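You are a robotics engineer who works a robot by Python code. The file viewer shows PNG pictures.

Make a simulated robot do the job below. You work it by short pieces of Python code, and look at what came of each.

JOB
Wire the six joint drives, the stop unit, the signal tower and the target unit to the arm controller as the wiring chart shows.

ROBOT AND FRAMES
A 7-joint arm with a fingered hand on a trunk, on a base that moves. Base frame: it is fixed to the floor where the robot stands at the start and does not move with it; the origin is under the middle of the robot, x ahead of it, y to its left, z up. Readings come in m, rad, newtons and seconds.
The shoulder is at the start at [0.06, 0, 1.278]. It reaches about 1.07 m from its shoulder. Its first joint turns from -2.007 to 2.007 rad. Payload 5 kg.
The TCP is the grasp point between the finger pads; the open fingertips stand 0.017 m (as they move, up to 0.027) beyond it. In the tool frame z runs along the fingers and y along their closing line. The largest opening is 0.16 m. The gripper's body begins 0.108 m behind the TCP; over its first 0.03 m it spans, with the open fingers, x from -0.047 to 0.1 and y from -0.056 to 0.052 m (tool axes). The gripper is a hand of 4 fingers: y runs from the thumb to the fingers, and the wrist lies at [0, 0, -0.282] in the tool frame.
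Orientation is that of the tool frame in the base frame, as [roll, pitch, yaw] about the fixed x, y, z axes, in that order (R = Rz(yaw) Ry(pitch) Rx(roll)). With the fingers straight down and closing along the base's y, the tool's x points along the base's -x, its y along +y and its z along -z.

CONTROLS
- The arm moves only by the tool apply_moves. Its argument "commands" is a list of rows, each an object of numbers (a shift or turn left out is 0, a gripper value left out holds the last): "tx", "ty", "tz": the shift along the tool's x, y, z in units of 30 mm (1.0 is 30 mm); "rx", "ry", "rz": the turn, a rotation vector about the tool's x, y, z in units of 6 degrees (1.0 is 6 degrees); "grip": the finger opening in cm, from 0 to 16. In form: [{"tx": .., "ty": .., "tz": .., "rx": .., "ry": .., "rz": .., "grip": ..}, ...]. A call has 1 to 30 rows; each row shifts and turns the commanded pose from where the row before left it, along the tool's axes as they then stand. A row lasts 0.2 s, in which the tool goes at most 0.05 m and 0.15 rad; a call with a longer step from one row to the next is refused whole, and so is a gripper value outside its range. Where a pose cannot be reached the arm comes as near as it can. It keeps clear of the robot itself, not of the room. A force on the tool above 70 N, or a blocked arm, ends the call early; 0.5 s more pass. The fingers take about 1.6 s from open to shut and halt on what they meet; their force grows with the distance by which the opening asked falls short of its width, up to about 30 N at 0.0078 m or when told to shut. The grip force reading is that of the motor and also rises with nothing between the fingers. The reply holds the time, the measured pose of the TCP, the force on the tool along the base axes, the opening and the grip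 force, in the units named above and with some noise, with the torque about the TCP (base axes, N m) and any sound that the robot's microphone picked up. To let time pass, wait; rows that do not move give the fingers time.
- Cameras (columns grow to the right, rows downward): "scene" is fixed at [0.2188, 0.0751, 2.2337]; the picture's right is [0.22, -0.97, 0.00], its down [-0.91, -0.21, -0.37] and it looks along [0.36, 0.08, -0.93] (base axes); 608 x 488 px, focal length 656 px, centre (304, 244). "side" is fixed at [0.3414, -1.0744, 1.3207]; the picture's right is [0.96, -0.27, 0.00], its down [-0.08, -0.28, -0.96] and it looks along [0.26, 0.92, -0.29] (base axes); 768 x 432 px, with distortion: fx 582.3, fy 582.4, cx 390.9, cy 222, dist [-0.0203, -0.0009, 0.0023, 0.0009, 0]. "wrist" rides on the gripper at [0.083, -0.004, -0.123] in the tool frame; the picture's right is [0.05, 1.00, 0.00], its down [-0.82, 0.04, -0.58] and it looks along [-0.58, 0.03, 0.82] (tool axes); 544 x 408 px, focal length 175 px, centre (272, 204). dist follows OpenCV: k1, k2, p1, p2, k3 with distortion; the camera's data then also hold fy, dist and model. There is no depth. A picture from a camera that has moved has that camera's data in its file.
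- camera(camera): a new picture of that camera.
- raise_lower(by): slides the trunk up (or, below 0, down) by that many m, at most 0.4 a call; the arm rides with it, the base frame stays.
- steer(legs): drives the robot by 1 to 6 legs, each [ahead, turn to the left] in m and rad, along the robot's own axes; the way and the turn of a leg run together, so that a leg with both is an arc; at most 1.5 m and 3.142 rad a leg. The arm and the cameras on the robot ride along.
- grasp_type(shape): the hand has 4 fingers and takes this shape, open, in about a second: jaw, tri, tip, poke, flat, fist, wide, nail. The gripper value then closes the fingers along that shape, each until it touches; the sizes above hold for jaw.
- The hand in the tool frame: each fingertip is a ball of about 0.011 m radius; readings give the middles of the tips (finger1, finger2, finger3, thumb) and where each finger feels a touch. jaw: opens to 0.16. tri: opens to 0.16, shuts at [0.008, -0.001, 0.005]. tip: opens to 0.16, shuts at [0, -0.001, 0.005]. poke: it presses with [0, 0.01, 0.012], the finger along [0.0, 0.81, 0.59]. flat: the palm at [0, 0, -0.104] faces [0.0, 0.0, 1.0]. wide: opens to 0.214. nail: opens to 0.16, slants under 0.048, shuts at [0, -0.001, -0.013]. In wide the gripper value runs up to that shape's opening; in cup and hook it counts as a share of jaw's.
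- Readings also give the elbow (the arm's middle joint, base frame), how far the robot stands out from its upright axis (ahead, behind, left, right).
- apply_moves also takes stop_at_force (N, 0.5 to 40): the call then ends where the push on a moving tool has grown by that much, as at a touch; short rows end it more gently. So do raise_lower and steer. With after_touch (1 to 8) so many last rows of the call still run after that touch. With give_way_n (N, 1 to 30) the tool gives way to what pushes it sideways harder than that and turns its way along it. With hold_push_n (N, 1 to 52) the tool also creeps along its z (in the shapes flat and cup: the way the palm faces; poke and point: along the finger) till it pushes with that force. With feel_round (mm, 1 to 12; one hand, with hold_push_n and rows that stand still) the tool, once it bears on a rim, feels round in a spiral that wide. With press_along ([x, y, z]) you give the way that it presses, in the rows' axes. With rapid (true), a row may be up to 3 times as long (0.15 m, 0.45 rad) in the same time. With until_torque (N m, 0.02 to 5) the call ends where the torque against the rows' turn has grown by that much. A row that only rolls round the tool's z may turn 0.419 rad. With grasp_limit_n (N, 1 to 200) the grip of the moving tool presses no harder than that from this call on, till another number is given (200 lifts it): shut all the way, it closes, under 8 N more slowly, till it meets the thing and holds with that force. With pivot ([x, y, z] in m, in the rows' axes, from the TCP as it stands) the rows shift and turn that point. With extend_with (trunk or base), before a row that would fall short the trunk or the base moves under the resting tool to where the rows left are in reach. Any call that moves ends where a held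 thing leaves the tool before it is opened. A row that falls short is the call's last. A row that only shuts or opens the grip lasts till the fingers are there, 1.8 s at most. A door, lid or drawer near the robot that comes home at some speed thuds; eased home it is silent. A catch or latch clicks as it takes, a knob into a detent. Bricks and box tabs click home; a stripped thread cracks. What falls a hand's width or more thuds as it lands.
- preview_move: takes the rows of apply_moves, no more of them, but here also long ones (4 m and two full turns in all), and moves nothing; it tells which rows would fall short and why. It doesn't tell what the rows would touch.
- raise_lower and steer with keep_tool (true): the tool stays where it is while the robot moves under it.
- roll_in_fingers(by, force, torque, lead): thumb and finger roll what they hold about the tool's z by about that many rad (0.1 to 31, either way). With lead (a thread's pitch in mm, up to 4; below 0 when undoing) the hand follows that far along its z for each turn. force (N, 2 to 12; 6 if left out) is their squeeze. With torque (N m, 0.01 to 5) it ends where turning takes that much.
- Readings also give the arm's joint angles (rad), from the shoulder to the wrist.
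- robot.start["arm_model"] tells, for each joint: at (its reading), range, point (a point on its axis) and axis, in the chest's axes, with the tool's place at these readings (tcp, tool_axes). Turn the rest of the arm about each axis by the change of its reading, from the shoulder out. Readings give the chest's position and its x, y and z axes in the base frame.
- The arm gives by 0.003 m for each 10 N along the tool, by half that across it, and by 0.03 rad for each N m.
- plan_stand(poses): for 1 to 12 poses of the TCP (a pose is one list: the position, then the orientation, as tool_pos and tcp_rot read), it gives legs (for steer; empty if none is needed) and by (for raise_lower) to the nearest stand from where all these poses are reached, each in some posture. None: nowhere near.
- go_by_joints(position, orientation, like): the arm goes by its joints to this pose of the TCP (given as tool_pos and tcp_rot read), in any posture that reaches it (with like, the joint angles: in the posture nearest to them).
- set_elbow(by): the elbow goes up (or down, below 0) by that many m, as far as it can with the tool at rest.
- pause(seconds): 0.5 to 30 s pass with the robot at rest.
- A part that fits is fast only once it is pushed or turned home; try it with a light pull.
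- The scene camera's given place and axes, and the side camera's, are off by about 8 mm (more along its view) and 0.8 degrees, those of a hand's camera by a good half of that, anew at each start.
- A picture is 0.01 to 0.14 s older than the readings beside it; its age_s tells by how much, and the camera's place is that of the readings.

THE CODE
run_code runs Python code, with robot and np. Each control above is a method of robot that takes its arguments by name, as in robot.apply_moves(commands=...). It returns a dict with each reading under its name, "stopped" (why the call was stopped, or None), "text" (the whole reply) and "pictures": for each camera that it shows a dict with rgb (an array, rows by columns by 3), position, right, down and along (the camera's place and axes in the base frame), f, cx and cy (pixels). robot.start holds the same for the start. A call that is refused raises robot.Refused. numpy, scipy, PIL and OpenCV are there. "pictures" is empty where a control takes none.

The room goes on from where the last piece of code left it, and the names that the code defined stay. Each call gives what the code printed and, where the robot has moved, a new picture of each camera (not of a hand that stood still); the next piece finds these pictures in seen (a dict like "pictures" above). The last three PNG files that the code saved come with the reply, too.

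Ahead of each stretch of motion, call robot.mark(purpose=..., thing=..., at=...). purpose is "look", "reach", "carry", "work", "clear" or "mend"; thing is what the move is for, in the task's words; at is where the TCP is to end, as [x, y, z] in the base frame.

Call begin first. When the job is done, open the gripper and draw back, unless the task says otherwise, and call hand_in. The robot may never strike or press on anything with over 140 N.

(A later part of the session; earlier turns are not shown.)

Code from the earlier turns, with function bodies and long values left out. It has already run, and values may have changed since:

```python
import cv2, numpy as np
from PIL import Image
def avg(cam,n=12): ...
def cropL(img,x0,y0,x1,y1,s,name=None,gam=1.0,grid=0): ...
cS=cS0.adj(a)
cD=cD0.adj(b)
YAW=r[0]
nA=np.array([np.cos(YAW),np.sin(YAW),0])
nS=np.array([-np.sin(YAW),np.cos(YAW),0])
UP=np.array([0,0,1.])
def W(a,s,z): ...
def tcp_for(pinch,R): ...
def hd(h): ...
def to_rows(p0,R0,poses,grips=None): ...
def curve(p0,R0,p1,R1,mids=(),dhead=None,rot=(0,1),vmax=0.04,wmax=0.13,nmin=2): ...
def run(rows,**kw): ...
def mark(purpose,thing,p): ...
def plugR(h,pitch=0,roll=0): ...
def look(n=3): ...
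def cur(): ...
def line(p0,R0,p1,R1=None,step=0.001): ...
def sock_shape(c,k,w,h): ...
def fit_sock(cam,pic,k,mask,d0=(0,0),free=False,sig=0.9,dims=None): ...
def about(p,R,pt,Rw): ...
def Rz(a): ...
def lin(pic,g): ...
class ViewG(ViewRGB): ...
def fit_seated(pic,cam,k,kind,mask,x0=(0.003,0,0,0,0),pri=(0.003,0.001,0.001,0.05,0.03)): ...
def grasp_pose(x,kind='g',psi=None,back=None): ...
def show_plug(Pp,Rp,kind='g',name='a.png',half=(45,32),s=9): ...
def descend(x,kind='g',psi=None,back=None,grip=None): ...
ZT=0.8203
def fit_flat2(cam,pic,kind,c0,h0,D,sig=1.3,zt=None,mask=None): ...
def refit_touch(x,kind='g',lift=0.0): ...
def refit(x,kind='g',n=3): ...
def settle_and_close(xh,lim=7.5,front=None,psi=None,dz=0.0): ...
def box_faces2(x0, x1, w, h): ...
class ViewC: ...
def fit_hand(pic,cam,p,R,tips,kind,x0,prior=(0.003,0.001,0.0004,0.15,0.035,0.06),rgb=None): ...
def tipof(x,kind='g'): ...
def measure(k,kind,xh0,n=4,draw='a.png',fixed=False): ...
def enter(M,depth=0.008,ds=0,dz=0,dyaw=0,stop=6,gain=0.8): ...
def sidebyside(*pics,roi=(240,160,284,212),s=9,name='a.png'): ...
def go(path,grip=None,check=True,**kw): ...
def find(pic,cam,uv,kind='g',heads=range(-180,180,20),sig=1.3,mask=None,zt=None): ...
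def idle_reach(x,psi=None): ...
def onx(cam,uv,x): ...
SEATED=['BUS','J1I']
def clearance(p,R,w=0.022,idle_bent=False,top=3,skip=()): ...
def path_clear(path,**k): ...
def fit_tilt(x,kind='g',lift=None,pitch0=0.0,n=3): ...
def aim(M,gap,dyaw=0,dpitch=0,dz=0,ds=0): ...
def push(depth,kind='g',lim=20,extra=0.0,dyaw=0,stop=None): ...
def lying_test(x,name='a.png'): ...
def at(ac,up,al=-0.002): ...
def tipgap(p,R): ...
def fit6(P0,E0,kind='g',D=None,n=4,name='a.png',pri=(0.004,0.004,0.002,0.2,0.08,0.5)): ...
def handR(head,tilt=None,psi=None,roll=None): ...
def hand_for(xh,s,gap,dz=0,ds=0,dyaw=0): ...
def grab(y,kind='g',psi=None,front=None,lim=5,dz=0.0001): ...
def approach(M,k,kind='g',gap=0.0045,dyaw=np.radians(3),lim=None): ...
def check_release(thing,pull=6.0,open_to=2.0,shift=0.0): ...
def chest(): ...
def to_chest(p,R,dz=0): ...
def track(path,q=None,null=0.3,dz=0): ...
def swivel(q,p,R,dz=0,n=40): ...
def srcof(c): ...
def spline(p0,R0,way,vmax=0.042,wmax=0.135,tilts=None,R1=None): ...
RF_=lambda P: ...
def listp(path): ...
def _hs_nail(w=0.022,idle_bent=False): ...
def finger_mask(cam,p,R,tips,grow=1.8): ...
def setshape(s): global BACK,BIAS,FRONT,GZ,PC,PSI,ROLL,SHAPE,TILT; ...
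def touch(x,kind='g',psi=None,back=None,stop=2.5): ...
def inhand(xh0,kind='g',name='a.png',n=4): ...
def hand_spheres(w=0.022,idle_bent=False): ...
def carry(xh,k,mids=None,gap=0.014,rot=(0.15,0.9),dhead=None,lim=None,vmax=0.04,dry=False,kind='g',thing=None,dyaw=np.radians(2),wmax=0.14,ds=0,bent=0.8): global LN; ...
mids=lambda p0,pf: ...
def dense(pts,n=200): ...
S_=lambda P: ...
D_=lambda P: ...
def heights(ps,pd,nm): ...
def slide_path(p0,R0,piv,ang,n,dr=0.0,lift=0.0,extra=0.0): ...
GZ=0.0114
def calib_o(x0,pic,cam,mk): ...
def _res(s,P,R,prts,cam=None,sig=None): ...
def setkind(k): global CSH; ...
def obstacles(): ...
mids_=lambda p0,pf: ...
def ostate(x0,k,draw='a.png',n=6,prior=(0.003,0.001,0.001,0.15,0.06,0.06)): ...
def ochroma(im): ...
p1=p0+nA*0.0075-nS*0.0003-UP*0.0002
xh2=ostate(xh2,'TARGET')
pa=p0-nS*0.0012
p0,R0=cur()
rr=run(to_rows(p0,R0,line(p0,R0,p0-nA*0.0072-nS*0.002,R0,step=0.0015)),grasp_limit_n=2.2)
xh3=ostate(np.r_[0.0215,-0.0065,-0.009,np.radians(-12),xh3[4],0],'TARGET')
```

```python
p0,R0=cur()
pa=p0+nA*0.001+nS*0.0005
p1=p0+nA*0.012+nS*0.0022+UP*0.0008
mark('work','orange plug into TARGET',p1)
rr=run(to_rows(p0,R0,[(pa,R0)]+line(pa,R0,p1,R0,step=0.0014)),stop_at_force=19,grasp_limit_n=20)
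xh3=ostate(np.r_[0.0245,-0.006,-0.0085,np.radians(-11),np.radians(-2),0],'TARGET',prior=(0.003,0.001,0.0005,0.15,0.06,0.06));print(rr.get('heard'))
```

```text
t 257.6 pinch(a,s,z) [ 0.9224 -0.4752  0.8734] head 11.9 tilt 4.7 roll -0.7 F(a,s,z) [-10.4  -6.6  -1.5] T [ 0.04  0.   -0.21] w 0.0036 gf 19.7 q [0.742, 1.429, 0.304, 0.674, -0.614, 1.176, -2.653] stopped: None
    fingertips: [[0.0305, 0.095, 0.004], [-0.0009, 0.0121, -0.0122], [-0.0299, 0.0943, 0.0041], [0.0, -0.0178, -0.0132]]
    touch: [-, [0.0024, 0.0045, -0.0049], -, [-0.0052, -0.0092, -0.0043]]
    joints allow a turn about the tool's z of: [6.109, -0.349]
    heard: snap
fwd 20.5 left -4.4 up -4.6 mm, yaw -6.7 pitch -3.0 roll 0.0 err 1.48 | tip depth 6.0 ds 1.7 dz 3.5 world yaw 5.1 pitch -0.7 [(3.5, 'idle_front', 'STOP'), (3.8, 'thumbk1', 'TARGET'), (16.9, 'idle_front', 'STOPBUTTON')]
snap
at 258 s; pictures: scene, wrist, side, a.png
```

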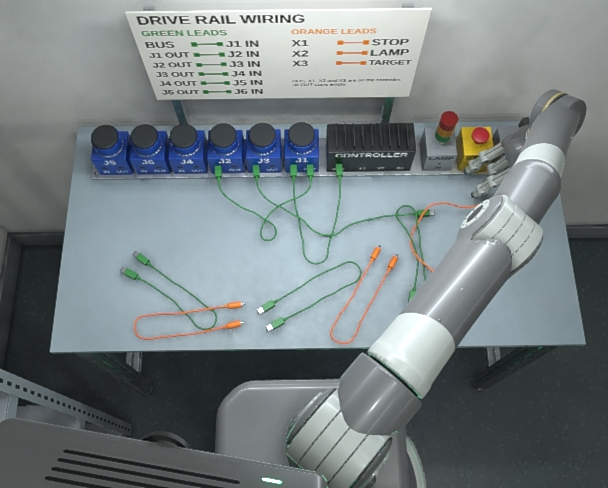

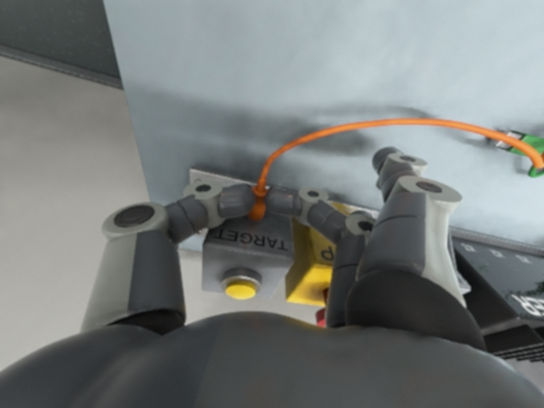

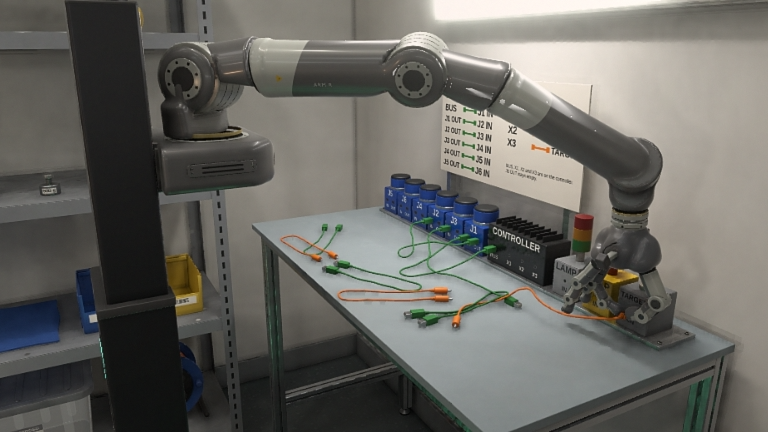

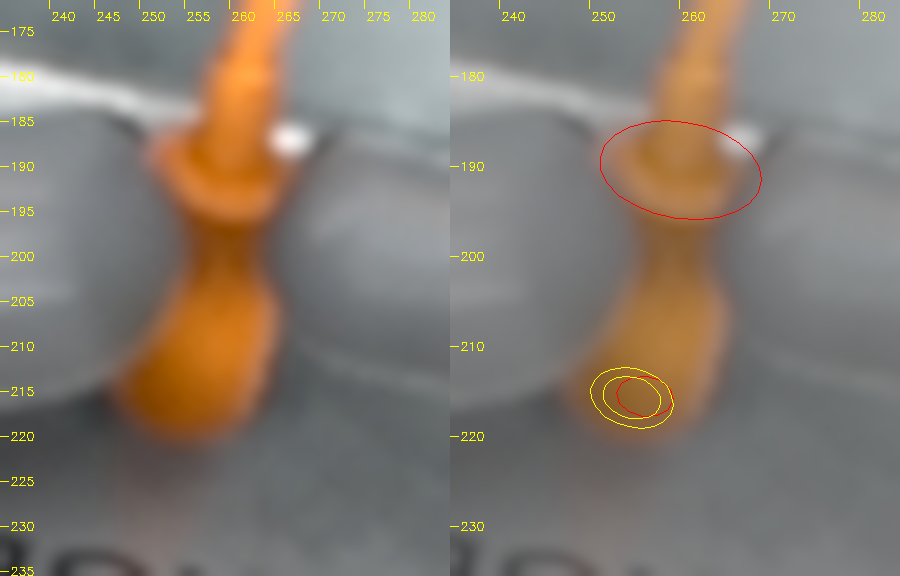

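```python
ok=check_release('orange lead in TARGET',pull=5.5,open_to=2.3);print(ok)
if ok: SEATED.append('TARGET')
xh3=ostate(np.r_[0.0245,-0.005,-0.008,np.radians(-12),np.radians(-2),0],'TARGET',prior=(0.003,0.001,0.0003,0.15,0.03,0.06))
```

```text
t 258.6 pinch(a,s,z) [ 0.9217 -0.4754  0.8723] head 12.2 tilt 4.9 roll -0.7 F(a,s,z) [ 8.6 -3.6 -2.7] T [ 0.07  0.12 -0.11] w 0.0034 gf 20.2 q [0.752, 1.412, 0.307, 0.709, -0.607, 1.152, -2.649] stopped: None
    fingertips: [[0.0305, 0.095, 0.004], [-0.0009, 0.0121, -0.0122], [-0.0299, 0.0943, 0.0041], [0.0, -0.0178, -0.0132]]
    touch: [-, [0.0016, 0.0042, -0.0053], -, [-0.0046, -0.0097, -0.0044]]
    joints allow a turn about the tool's z of: [6.109, -0.349]
pull 8.6 N, moved 0.5 mm
t 260.3 pinch(a,s,z) [ 0.9239 -0.4742  0.8753] head 12.3 tilt 5.0 roll -0.7 F(a,s,z) [-0.2  0.7  0. ] T [-0.02 -0.03  0.02] w 0.0228 gf 0.0 q [0.747, 1.419, 0.309, 0.693, -0.609, 1.162, -2.656] stopped: None
    fingertips: [[0.0295, 0.1239, -0.0142], [0.0008, 0.0221, -0.0113], [-0.03, 0.121, -0.0116], [-0.0007, -0.0239, -0.0141]]
    joints allow a turn about the tool's z of: [6.109, -0.349]
True
fwd 20.8 left -6.8 up -7.1 mm, yaw -11.3 pitch -0.3 roll -0.0 err 0.89 | tip depth 7.8 ds -0.9 dz 3.4 world yaw 1.1 pitch 2.4 [(-2.6, 'thumb', 'plug TARGET'), (2.5, 'thumbk1', 'TARGET'), (2.7, 'thumb', 'relief TARGET')]
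at 260 s; pictures: scene, wrist, side, a.png
```

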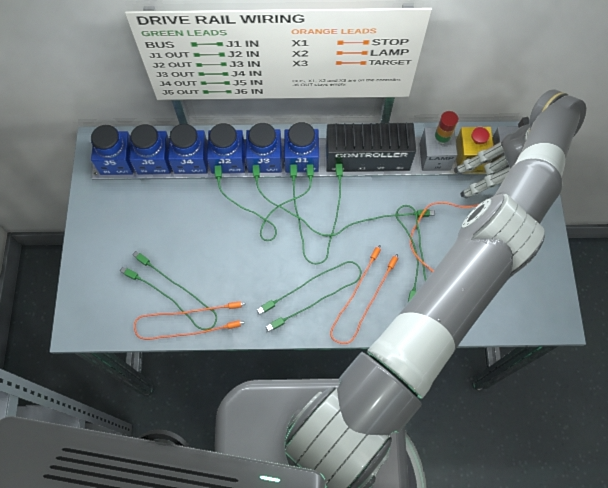

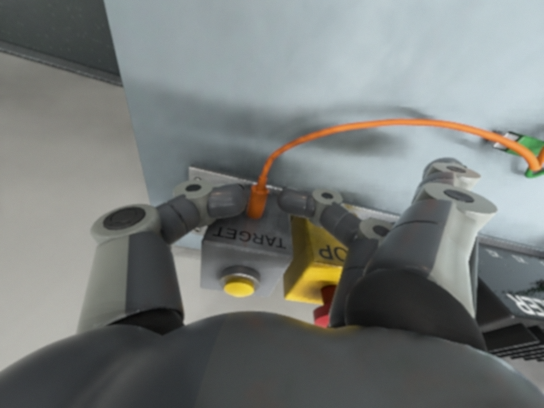

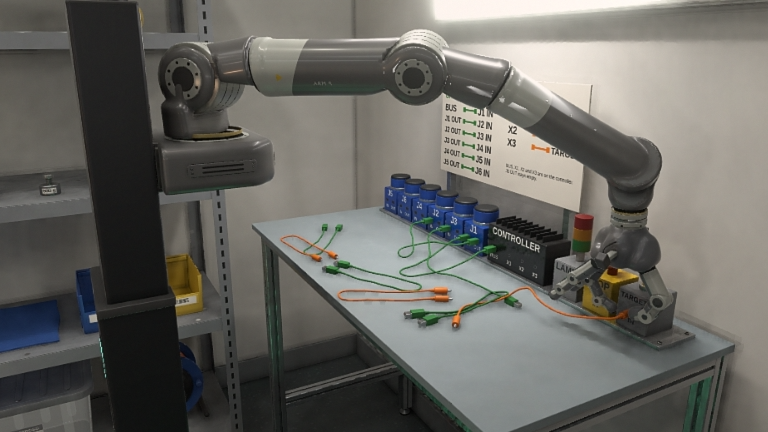

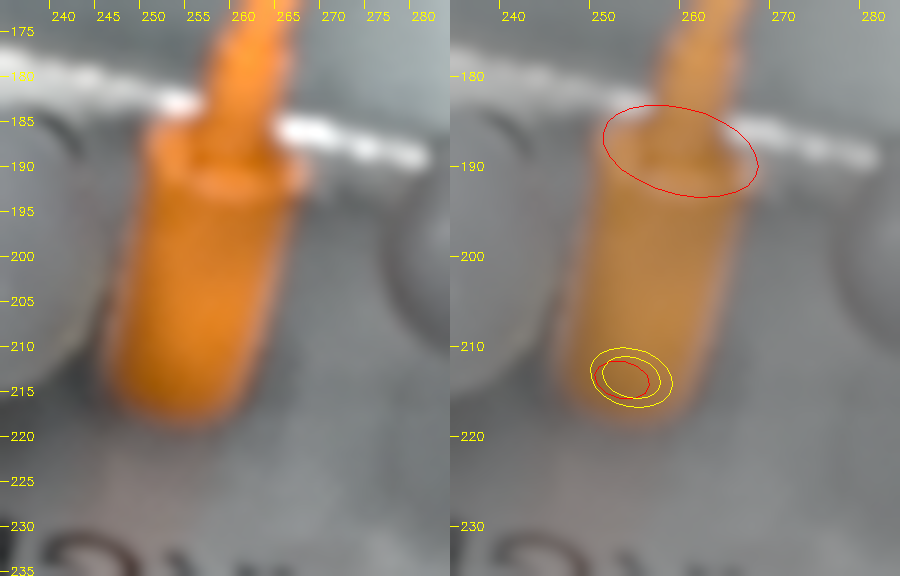

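```python
pS=avg('scene',24);pD=avg('side',24)
cropL(pS['f32'],350,185,470,325,8,'a.png',gam=0.9,grid=10)
cropL(pD['f32'],395,265,560,340,8,'b.png',gam=0.9,grid=10)
cropL(avg('wrist',8)['f32'],380,90,544,230,6,'c.png',gam=0.9,grid=10)
```

```text
at 260 s; pictures: a.png, b.png, c.png
```

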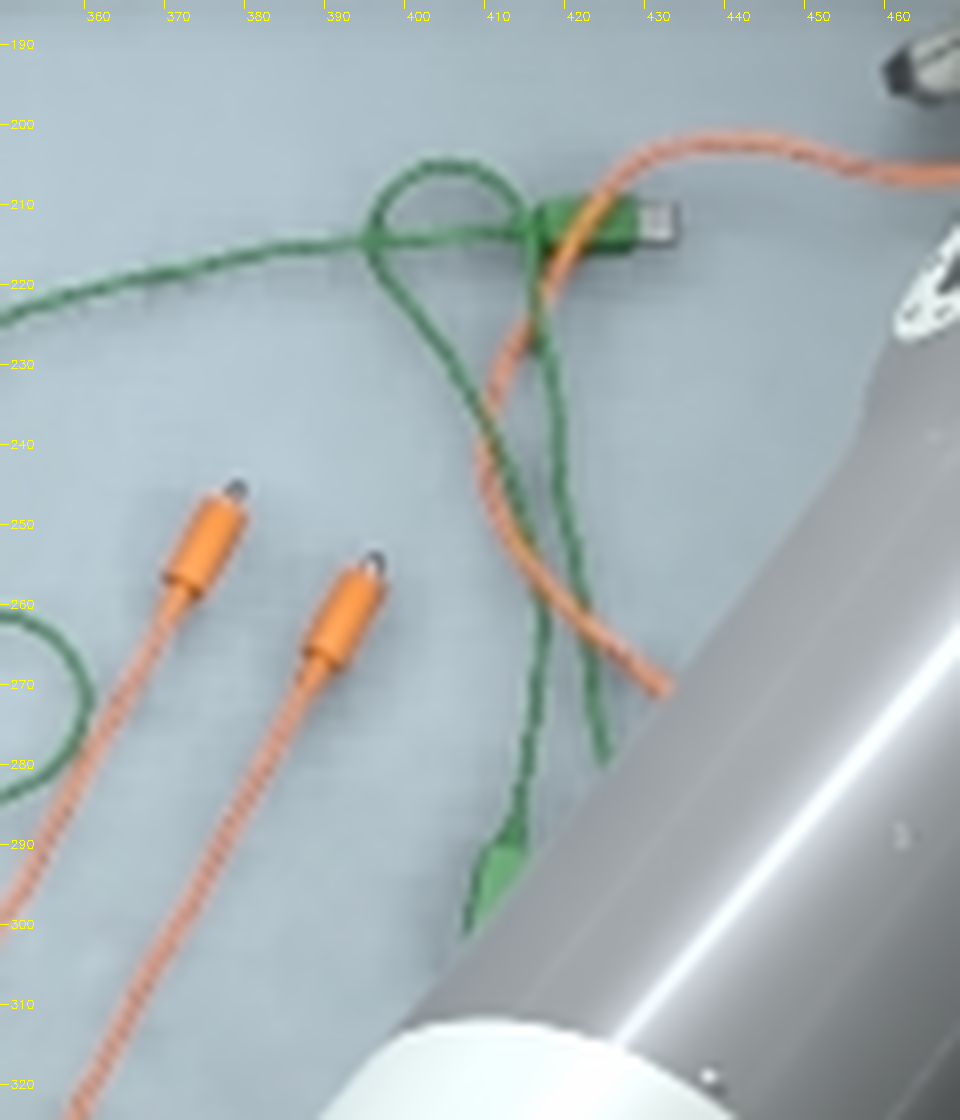

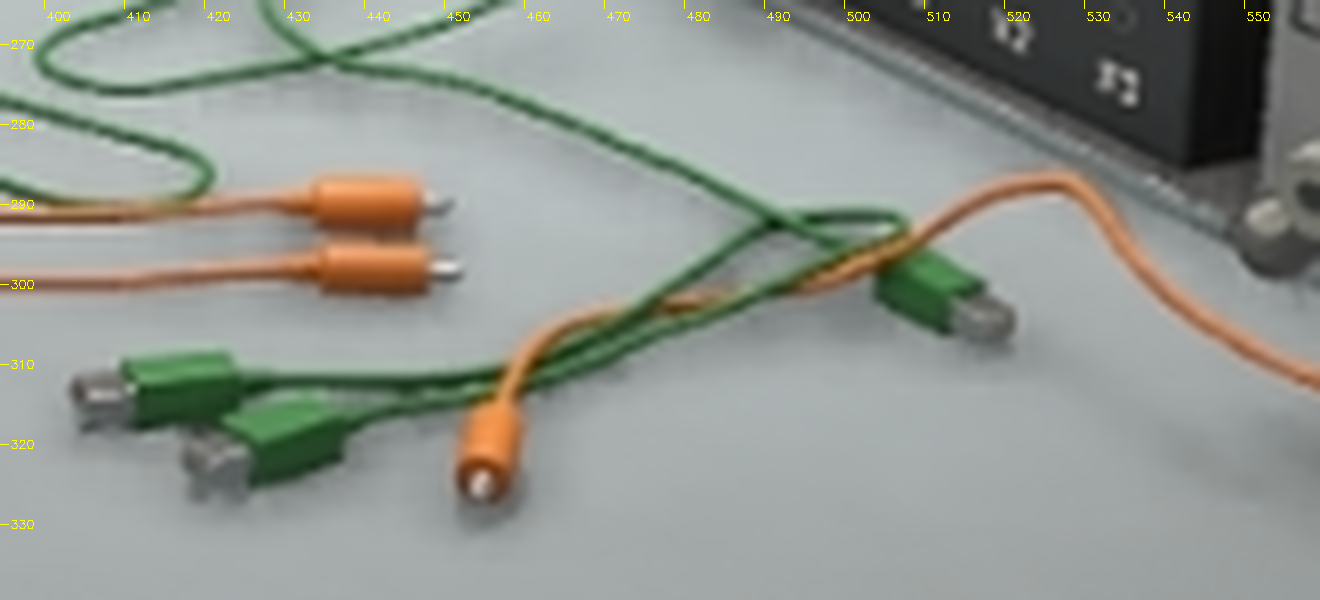

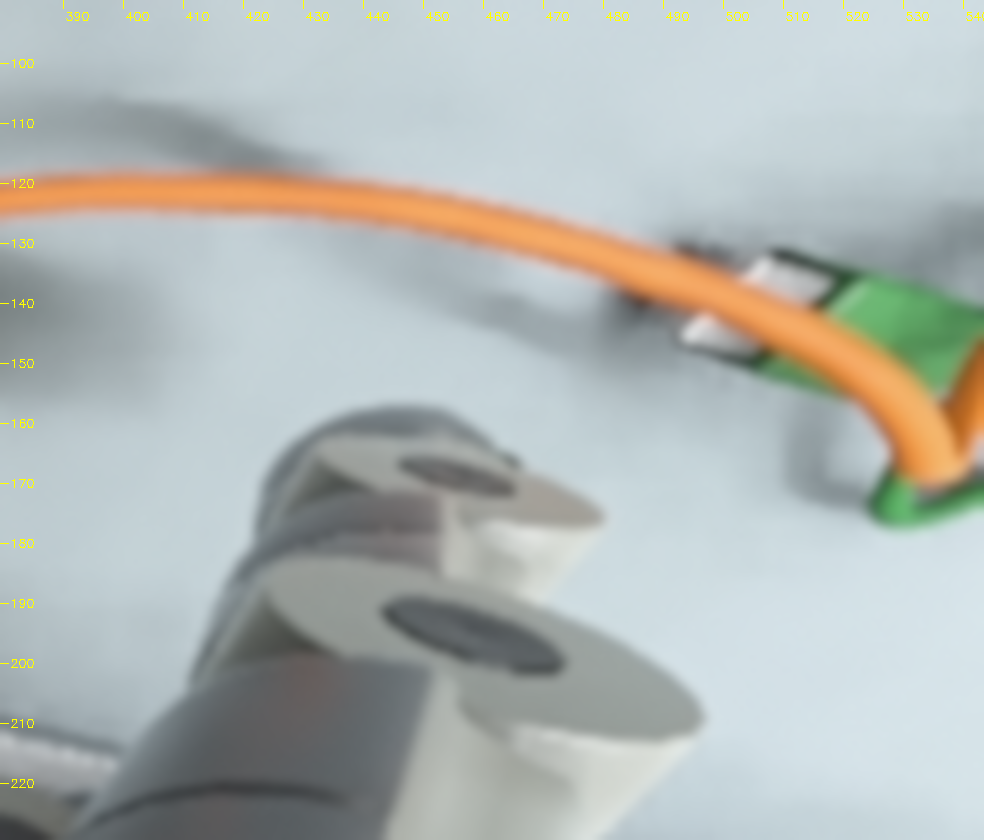

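```python
def S2(uv,z=0.003): return RF_(cS.onz(np.array(uv,float),ZT+z))[:2]
def poly(pts,z=0.004): P=np.array([S2(u,z) for u in pts]);print(P.round(3).tolist(),'len %.3f'%np.linalg.norm(np.diff(P,axis=0),axis=1).sum());return P
def topview(pic,cam,a0,a1,s0,s1,res=0.0005,z=0.004,name='a.png',gam=0.9):
    A=np.arange(a1,a0,-res);S=np.arange(s1,s0,-res);aa,ss=np.meshgrid(A,S,indexing='ij')
    P=aa[...,None]*nA+ss[...,None]*nS+(ZT+z)*UP;uv=cam.proj(P.reshape(-1,3)).reshape(*aa.shape,2).astype(np.float32)
    im=cv2.remap(pic['f32'],uv[...,0],uv[...,1],cv2.INTER_CUBIC);im=(255*np.clip(im/255,0,1)**gam).astype(np.uint8).copy()
    for a in np.arange(np.ceil(a0/0.05)*0.05,a1,0.05):
        y=int((a1-a)/res);cv2.line(im,(0,y),(12,y),(255,255,0),1);cv2.putText(im,'%.2f'%a,(14,y+4),0,0.45,(255,255,0),1)
        for s in np.arange(np.ceil(s0/0.05)*0.05,s1,0.05): cv2.drawMarker(im,(int((s1-s)/res),y),(255,255,0),0,5,1)
    for s in np.arange(np.ceil(s0/0.05)*0.05,s1,0.05):
        x=int((s1-s)/res);cv2.putText(im,'%.2f'%s,(x-18,14),0,0.45,(255,255,0),1)
    if name: Image.fromarray(im).save(name)
    return im
topview(pS,cS,0.52,0.96,-0.42,0.16)
poly([(410,238),(410.5,247),(416,256),(424,264),(433,271)])
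xb2=find(pD,cD,(455.5,320),'o',heads=[-125,-115,-105]);xca2=find(pD,cD,(416,313),'g',heads=[145,155,165]);xcb2=find(pD,cD,(429,319),'g',heads=[-180,-170])
```

```text
[[0.777, -0.232], [0.755, -0.232], [0.733, -0.243], [0.714, -0.259], [0.697, -0.278]] len 0.098
found [ 0.6831 -0.29  ] head -132.1 err 1.70
found [ 0.6375 -0.2269] head 123.4 err 3.27
found [ 0.6449 -0.2575] head -173.1 err 2.67
at 260 s; pictures: a.png
```

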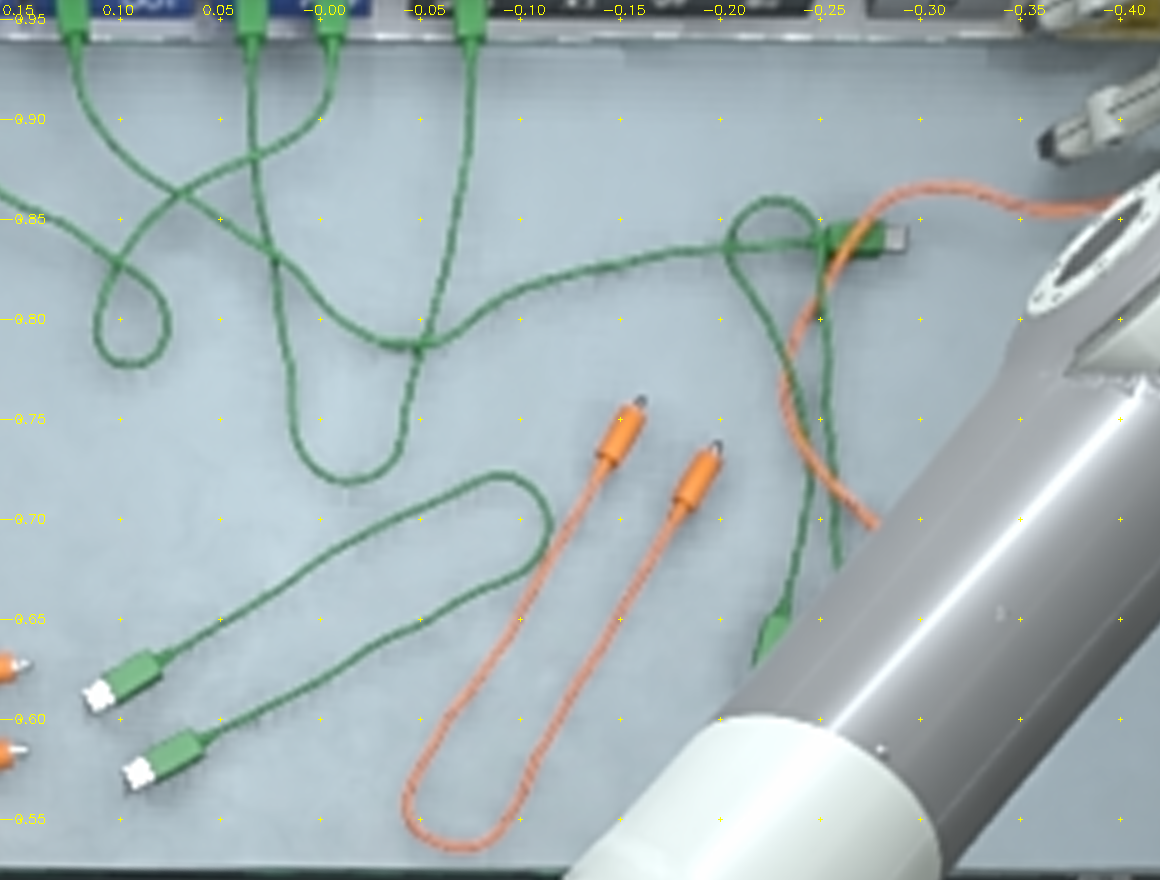

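```python
p0,R0=cur()
TILT=np.radians(2.5);ROLL=np.radians(0.6)
pg,Rg=grasp_pose(xb2,'o',np.radians(33),-0.002)
mark('mend','orange lead',pg)
path=curve(p0,R0,pg+UP*0.03,Rg,mids=[p0+UP*0.06-nA*0.03,W(0.78,-0.42,0.93),pg+UP*0.07],vmax=0.04,rot=(0.2,0.95),wmax=0.14)
listp(path);print(path_clear(path[1:],w=0.023,skip=('TARGET',)))
rr=go(path)
pic,cam=look(4);cropL(pic['f32'],0,0,544,300,2,'a.png',gam=0.8,grid=50)
xb_,_=refit(xb2[:3],'o');xcb=find(pic,cam,cam.proj(np.r_[xcb2[:2],ZT+0.006]),'g',heads=[-180,-170]);xca=find(pic,cam,cam.proj(np.r_[xca2[:2],ZT+0.006]),'g',heads=[140,155,170])
topview(pic,cam,0.58,0.80,-0.36,-0.14,res=0.0003,name='b.png',z=0.005)
```

```text
[[  0.914  -0.473   0.888  12.329]
 [  0.892  -0.466   0.906  12.329]
 [  0.872  -0.456   0.914   7.126]
 [  0.856  -0.447   0.919  -0.471]
 [  0.84   -0.437   0.921  -8.068]
 [  0.823  -0.426   0.923 -15.666]
 [  0.806  -0.413   0.923 -23.264]
 [  0.789  -0.399   0.922 -30.862]
 [  0.772  -0.385   0.919 -38.46 ]
 [  0.756  -0.371   0.916 -46.059]
 [  0.741  -0.356   0.911 -53.658]
 [  0.726  -0.342   0.906 -61.258]
 [  0.714  -0.329   0.9   -68.858]
 [  0.703  -0.317   0.893 -76.458]
 [  0.694  -0.306   0.885 -84.058]
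 [  0.687  -0.298   0.878 -91.659]
 [  0.684  -0.294   0.871 -97.739]
 [  0.682  -0.291   0.862 -99.093]]
(31.1, 'thumbk1', 'TARGET')
t 264.4 pinch(a,s,z) [ 0.6819 -0.2888  0.8609] head -99.0 tilt 2.3 roll 0.4 F(a,s,z) [1.  0.7 0.2] T [-0.02 -0.01 -0.01] w 0.0227 gf 0.0 q [0.475, 0.867, -0.117, 2.021, 0.162, 0.278, -0.686] stopped: None
    fingertips: [[0.0302, 0.1234, -0.0147], [0.0008, 0.0221, -0.0113], [-0.0302, 0.124, -0.0149], [-0.0007, -0.0239, -0.0141]]
    joints allow a turn about the tool's z of: [4.712, -3.316]
plug [ 0.6829 -0.2923] head -131.5 err 1.35 front rel pinch [ 14.1  -6.7 -34.6]
found [ 0.6432 -0.2613] head -175.6 err 1.14
found [ 0.6361 -0.2255] head 164.1 err 0.82
at 264 s; pictures: scene, wrist, side, a.png, b.png
```

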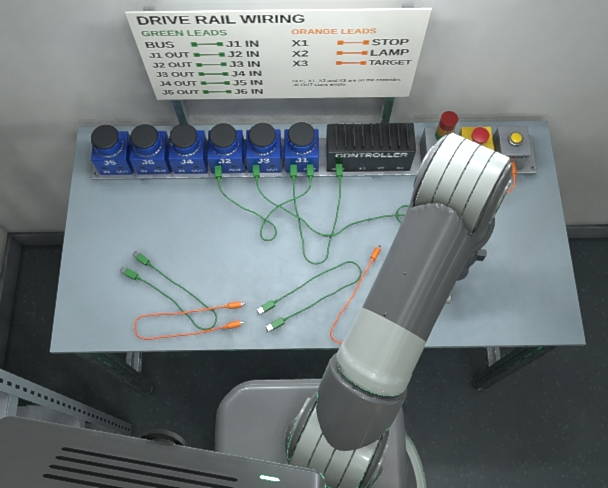

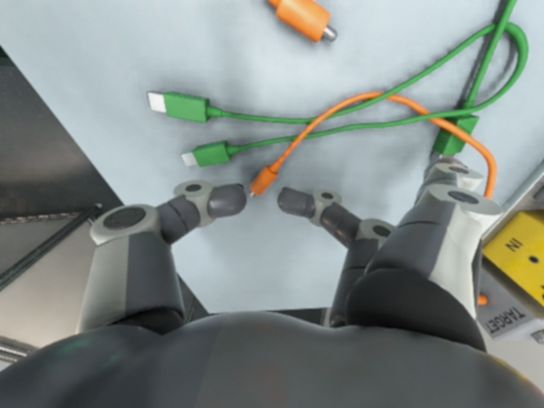

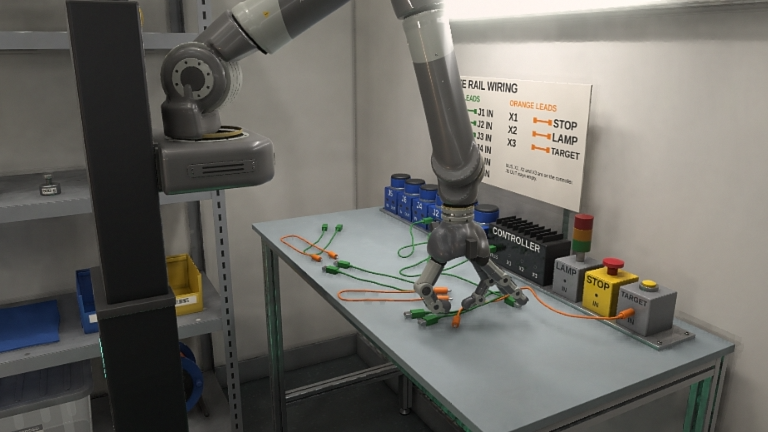

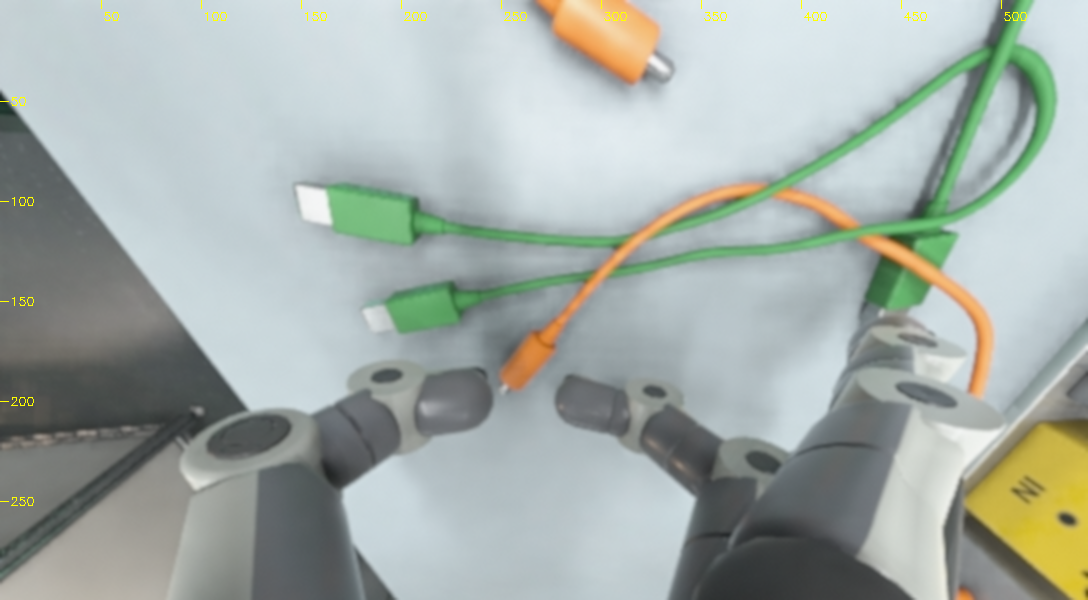

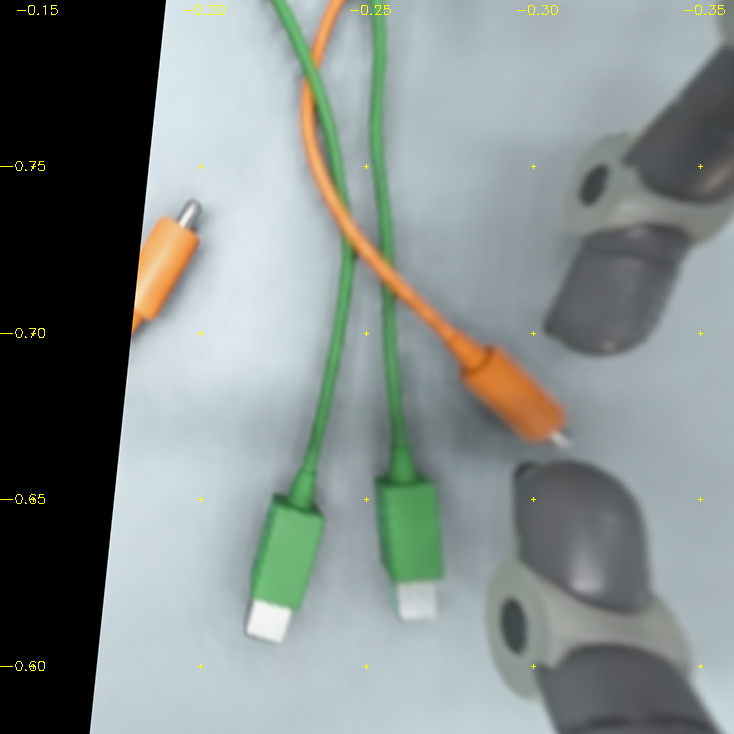

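```python
psi=np.radians(32)
pg,Rg=grasp_pose(xb_,'o',psi,-0.0015);p0,R0=cur()
ps=curve(p0,R0,pg+UP*0.003,Rg,vmax=0.009)
rr=run(to_rows(p0,R0,ps,[2.7]*len(ps)))
xb_,_=refit(xb_[:3],'o')
rr=touch(xb_,'o',psi,-0.0015,stop=2.5)
pic,cam=look(3);cropL(pic['f32'],150,130,350,250,5,'a.png',gam=0.8,grid=50)
```

```text
t 265.7 pinch(a,s,z) [ 0.6834 -0.293   0.8346] head -99.7 tilt 2.2 roll 0.7 F(a,s,z) [-0.4  0.4  0.2] T [-0.01 -0.03  0.02] w 0.0253 gf 0.0 q [0.503, 0.934, -0.096, 1.99, 0.178, 0.23, -0.679] stopped: None
    fingertips: [[0.0302, 0.1234, -0.0147], [-0.0005, 0.0245, -0.0104], [-0.0302, 0.124, -0.0149], [-0.0004, -0.0262, -0.014]]
    joints allow a turn about the tool's z of: [4.712, -3.491]
plug [ 0.6834 -0.2918] head -132.3 err 1.96 front rel pinch [10.4 -7.2 -8. ]
t 267.5 pinch(a,s,z) [ 0.6813 -0.2937  0.832 ] head -100.2 tilt 2.7 roll 0.8 F(a,s,z) [-0.2 -0.1  0.6] T [0.03 0.01 0.  ] w 0.0261 gf 0.0 q [0.494, 0.942, -0.101, 1.99, 0.187, 0.215, -0.665] stopped: stopped in row 6: the force on the tool changed by as much as was asked; the commanded pose now lies on the row's line, as far along as the tool got
    fingertips: [[0.0302, 0.1234, -0.0147], [0.0007, 0.0236, -0.0124], [-0.0302, 0.124, -0.0149], [-0.0004, -0.0262, -0.014]]
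    touch: [-, -, -, [0.0025, -0.023, -0.0022]]
    joints allow a turn about the tool's z of: [4.712, -3.491]
    stopped in row 6: the force on the tool changed by as much as was asked; the commanded pose now lies on the row's line, as far along as the tool got
at 267 s; pictures: scene, wrist, side, a.png
```

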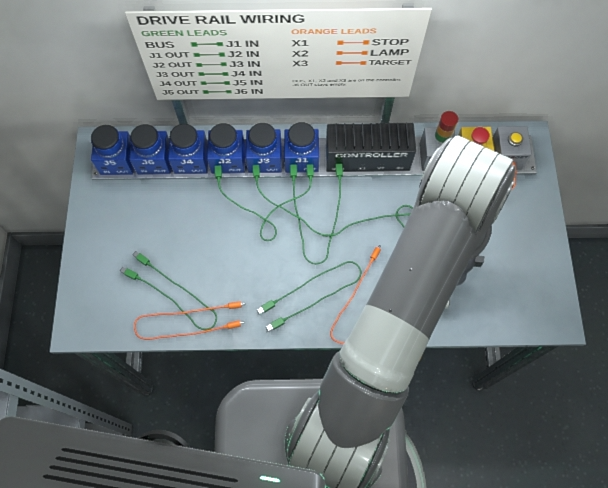

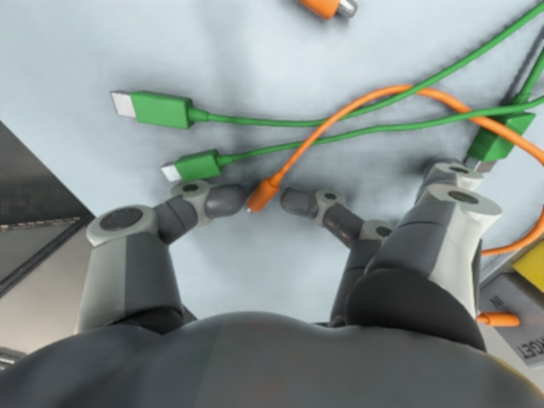

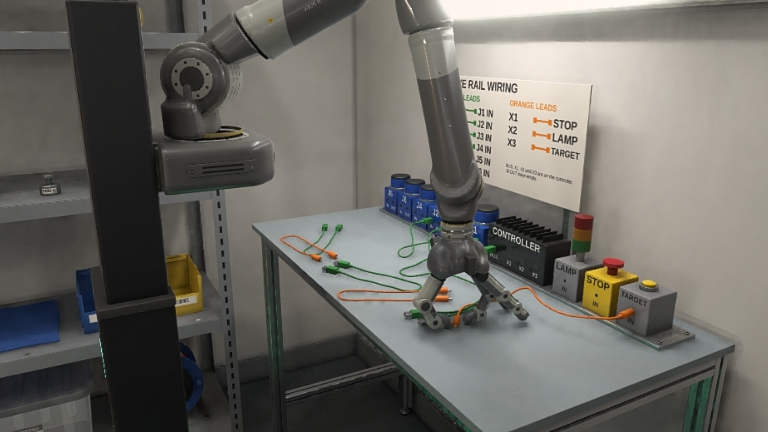

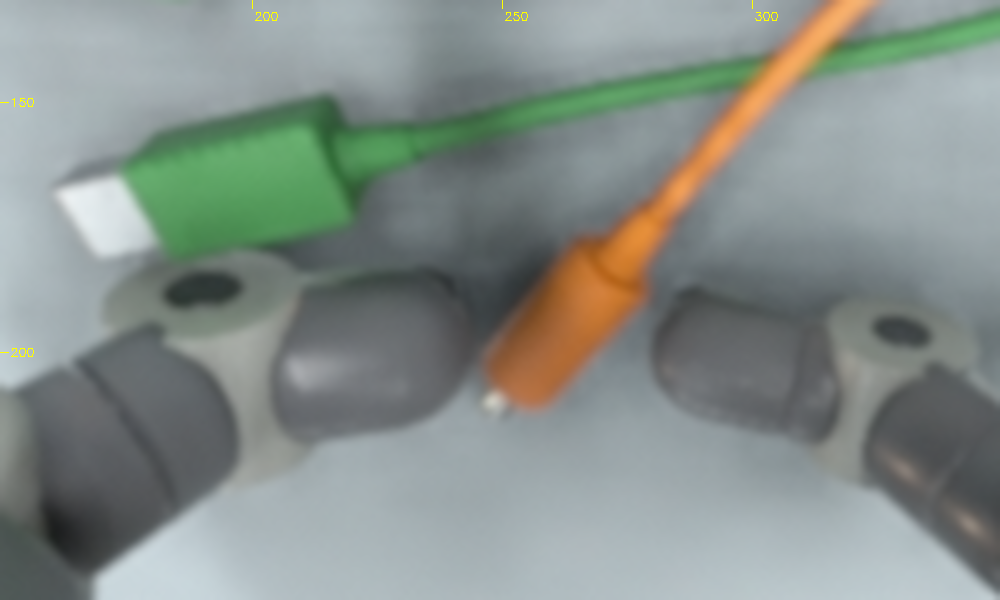

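```python
p0,R0=cur();d=-hd(xb_[2])*0.002
rr=run(to_rows(p0,R0,[(p0+d,R0)])+[dict(grip=0.0),dict()],grasp_limit_n=4.5)
p0,R0=cur()
mark('mend','orange lead',W(0.625,-0.18,0.845))
rr=run(to_rows(p0,R0,[(p0+UP*z,R0) for z in(0.003,0.009,0.017,0.025)]))
xh0=np.r_[plugR(-np.radians(20))@np.array([0.0135,0,-0.0055]),-np.radians(20),0,0]
xh=inhand(xh0,'o')
```

```text
t 268.5 pinch(a,s,z) [ 0.6819 -0.2918  0.8324] head -100.2 tilt 2.7 roll 0.8 F(a,s,z) [-0.2 -0.5  0.1] T [ 0.02  0.01 -0.01] w 0.0147 gf 4.1 q [0.49, 0.942, -0.103, 1.99, 0.187, 0.216, -0.661] stopped: None
    mean force: [-0.22, -0.12, 0.23]
    fingertips: [[0.0299, 0.1236, -0.0142], [0.0003, 0.0161, -0.0122], [-0.0298, 0.1225, -0.0148], [-0.0002, -0.0219, -0.0135]]
    touch: [-, [0.0045, 0.0071, -0.0104], -, [-0.0046, -0.0108, -0.011]]
    joints allow a turn about the tool's z of: [4.712, -3.491]
t 269.8 pinch(a,s,z) [ 0.6814 -0.2935  0.8566] head -100.2 tilt 2.7 roll 0.9 F(a,s,z) [-0.2  0.9 -1. ] T [ 0.    0.01 -0.02] w 0.0088 gf 4.5 q [0.48, 0.881, -0.115, 2.018, 0.171, 0.255, -0.668] stopped: None
    fingertips: [[0.0294, 0.1031, -0.0002], [0.0009, 0.0143, -0.0121], [-0.0301, 0.1025, -0.0002], [-0.0004, -0.0177, -0.0155]]
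    touch: [-, [0.004, 0.005, -0.0045], -, [-0.0029, -0.0086, -0.008]]
    joints allow a turn about the tool's z of: [4.712, -3.491]
in hand fwd 10.9 left -2.9 up -6.9 mm, yaw -9.2 pitch 1.4 roll -0.0 tip [20.8 -4.5 -6.7] err 1.05
at 270 s; pictures: scene, wrist, side, a.png
```

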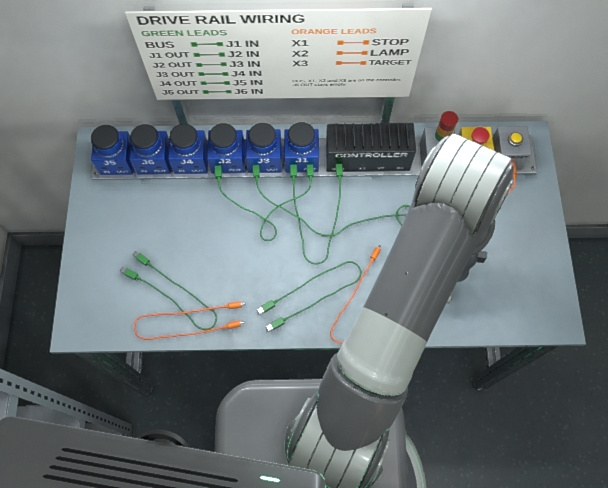

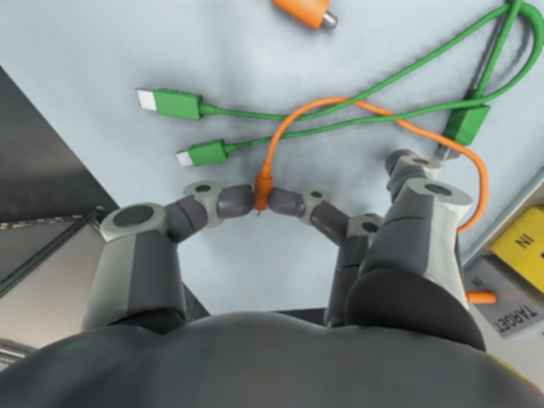

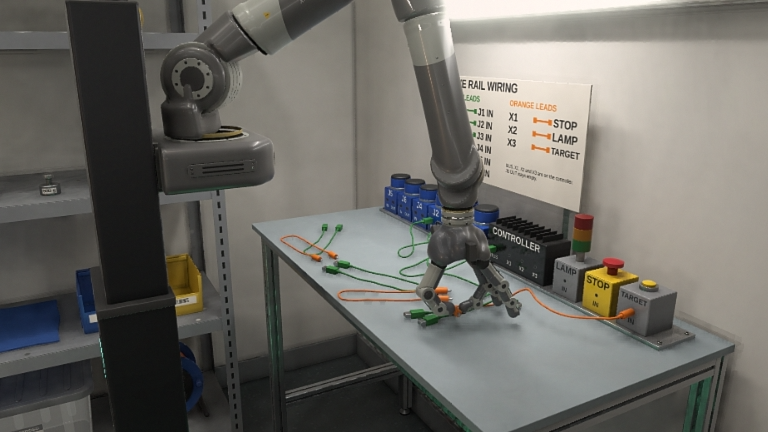

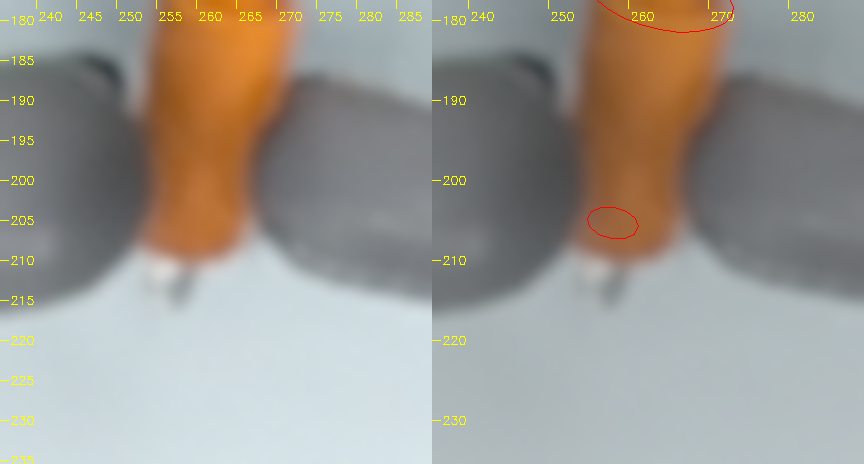

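```python
p0,R0=cur()
Rf=handR(YAW+np.radians(-191),psi=0,roll=np.radians(6));pf=tcp_for(W(0.627,-0.181,ZT+GZ+0.0045),Rf)
path=curve(p0,R0,pf,Rf,mids=[p0+UP*0.025,W(0.66,-0.23,0.885),pf+UP*0.035],vmax=0.025,rot=(0.05,0.85));listp(path)
mark('mend','orange lead',pf)
rr=go(path)
pic,cam=look(3);cropL(pic['f32'],0,0,544,300,2,'a.png',gam=0.8,grid=50)
```

```text
[[   0.681   -0.292    0.863 -101.533]
 [   0.68    -0.288    0.868 -107.425]
 [   0.678   -0.282    0.873 -114.789]
 [   0.674   -0.274    0.877 -122.153]
 [   0.671   -0.265    0.88  -129.518]
 [   0.666   -0.255    0.881 -136.883]
 [   0.661   -0.244    0.882 -144.248]
 [   0.656   -0.233    0.881 -151.614]
 [   0.651   -0.222    0.879 -158.979]
 [   0.645   -0.212    0.875 -166.345]
 [   0.64    -0.203    0.871 -173.711]
 [   0.636   -0.195    0.865  178.923]
 [   0.632   -0.189    0.858  171.557]
 [   0.628   -0.182    0.846  169.   ]
 [   0.627   -0.181    0.836  169.   ]]
t 273.3 pinch(a,s,z) [ 0.6278 -0.1808  0.8367] head 169.0 tilt 2.8 roll 6.0 F(a,s,z) [0.  0.6 0.6] T [-0.   -0.02 -0.02] w 0.0069 gf 4.5 q [0.106, 0.902, -0.248, 2.246, 1.037, 0.113, 0.408] stopped: None
    fingertips: [[0.0294, 0.1031, -0.0002], [0.0005, 0.0132, -0.0122], [-0.0301, 0.1025, -0.0002], [0.0001, -0.0172, -0.0135]]
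    touch: [-, [0.0017, 0.0047, -0.0069], -, [-0.0028, -0.0067, -0.0059]]
    joints allow a turn about the tool's z of: [2.967, -5.585]
at 273 s; pictures: scene, wrist, side, a.png
```

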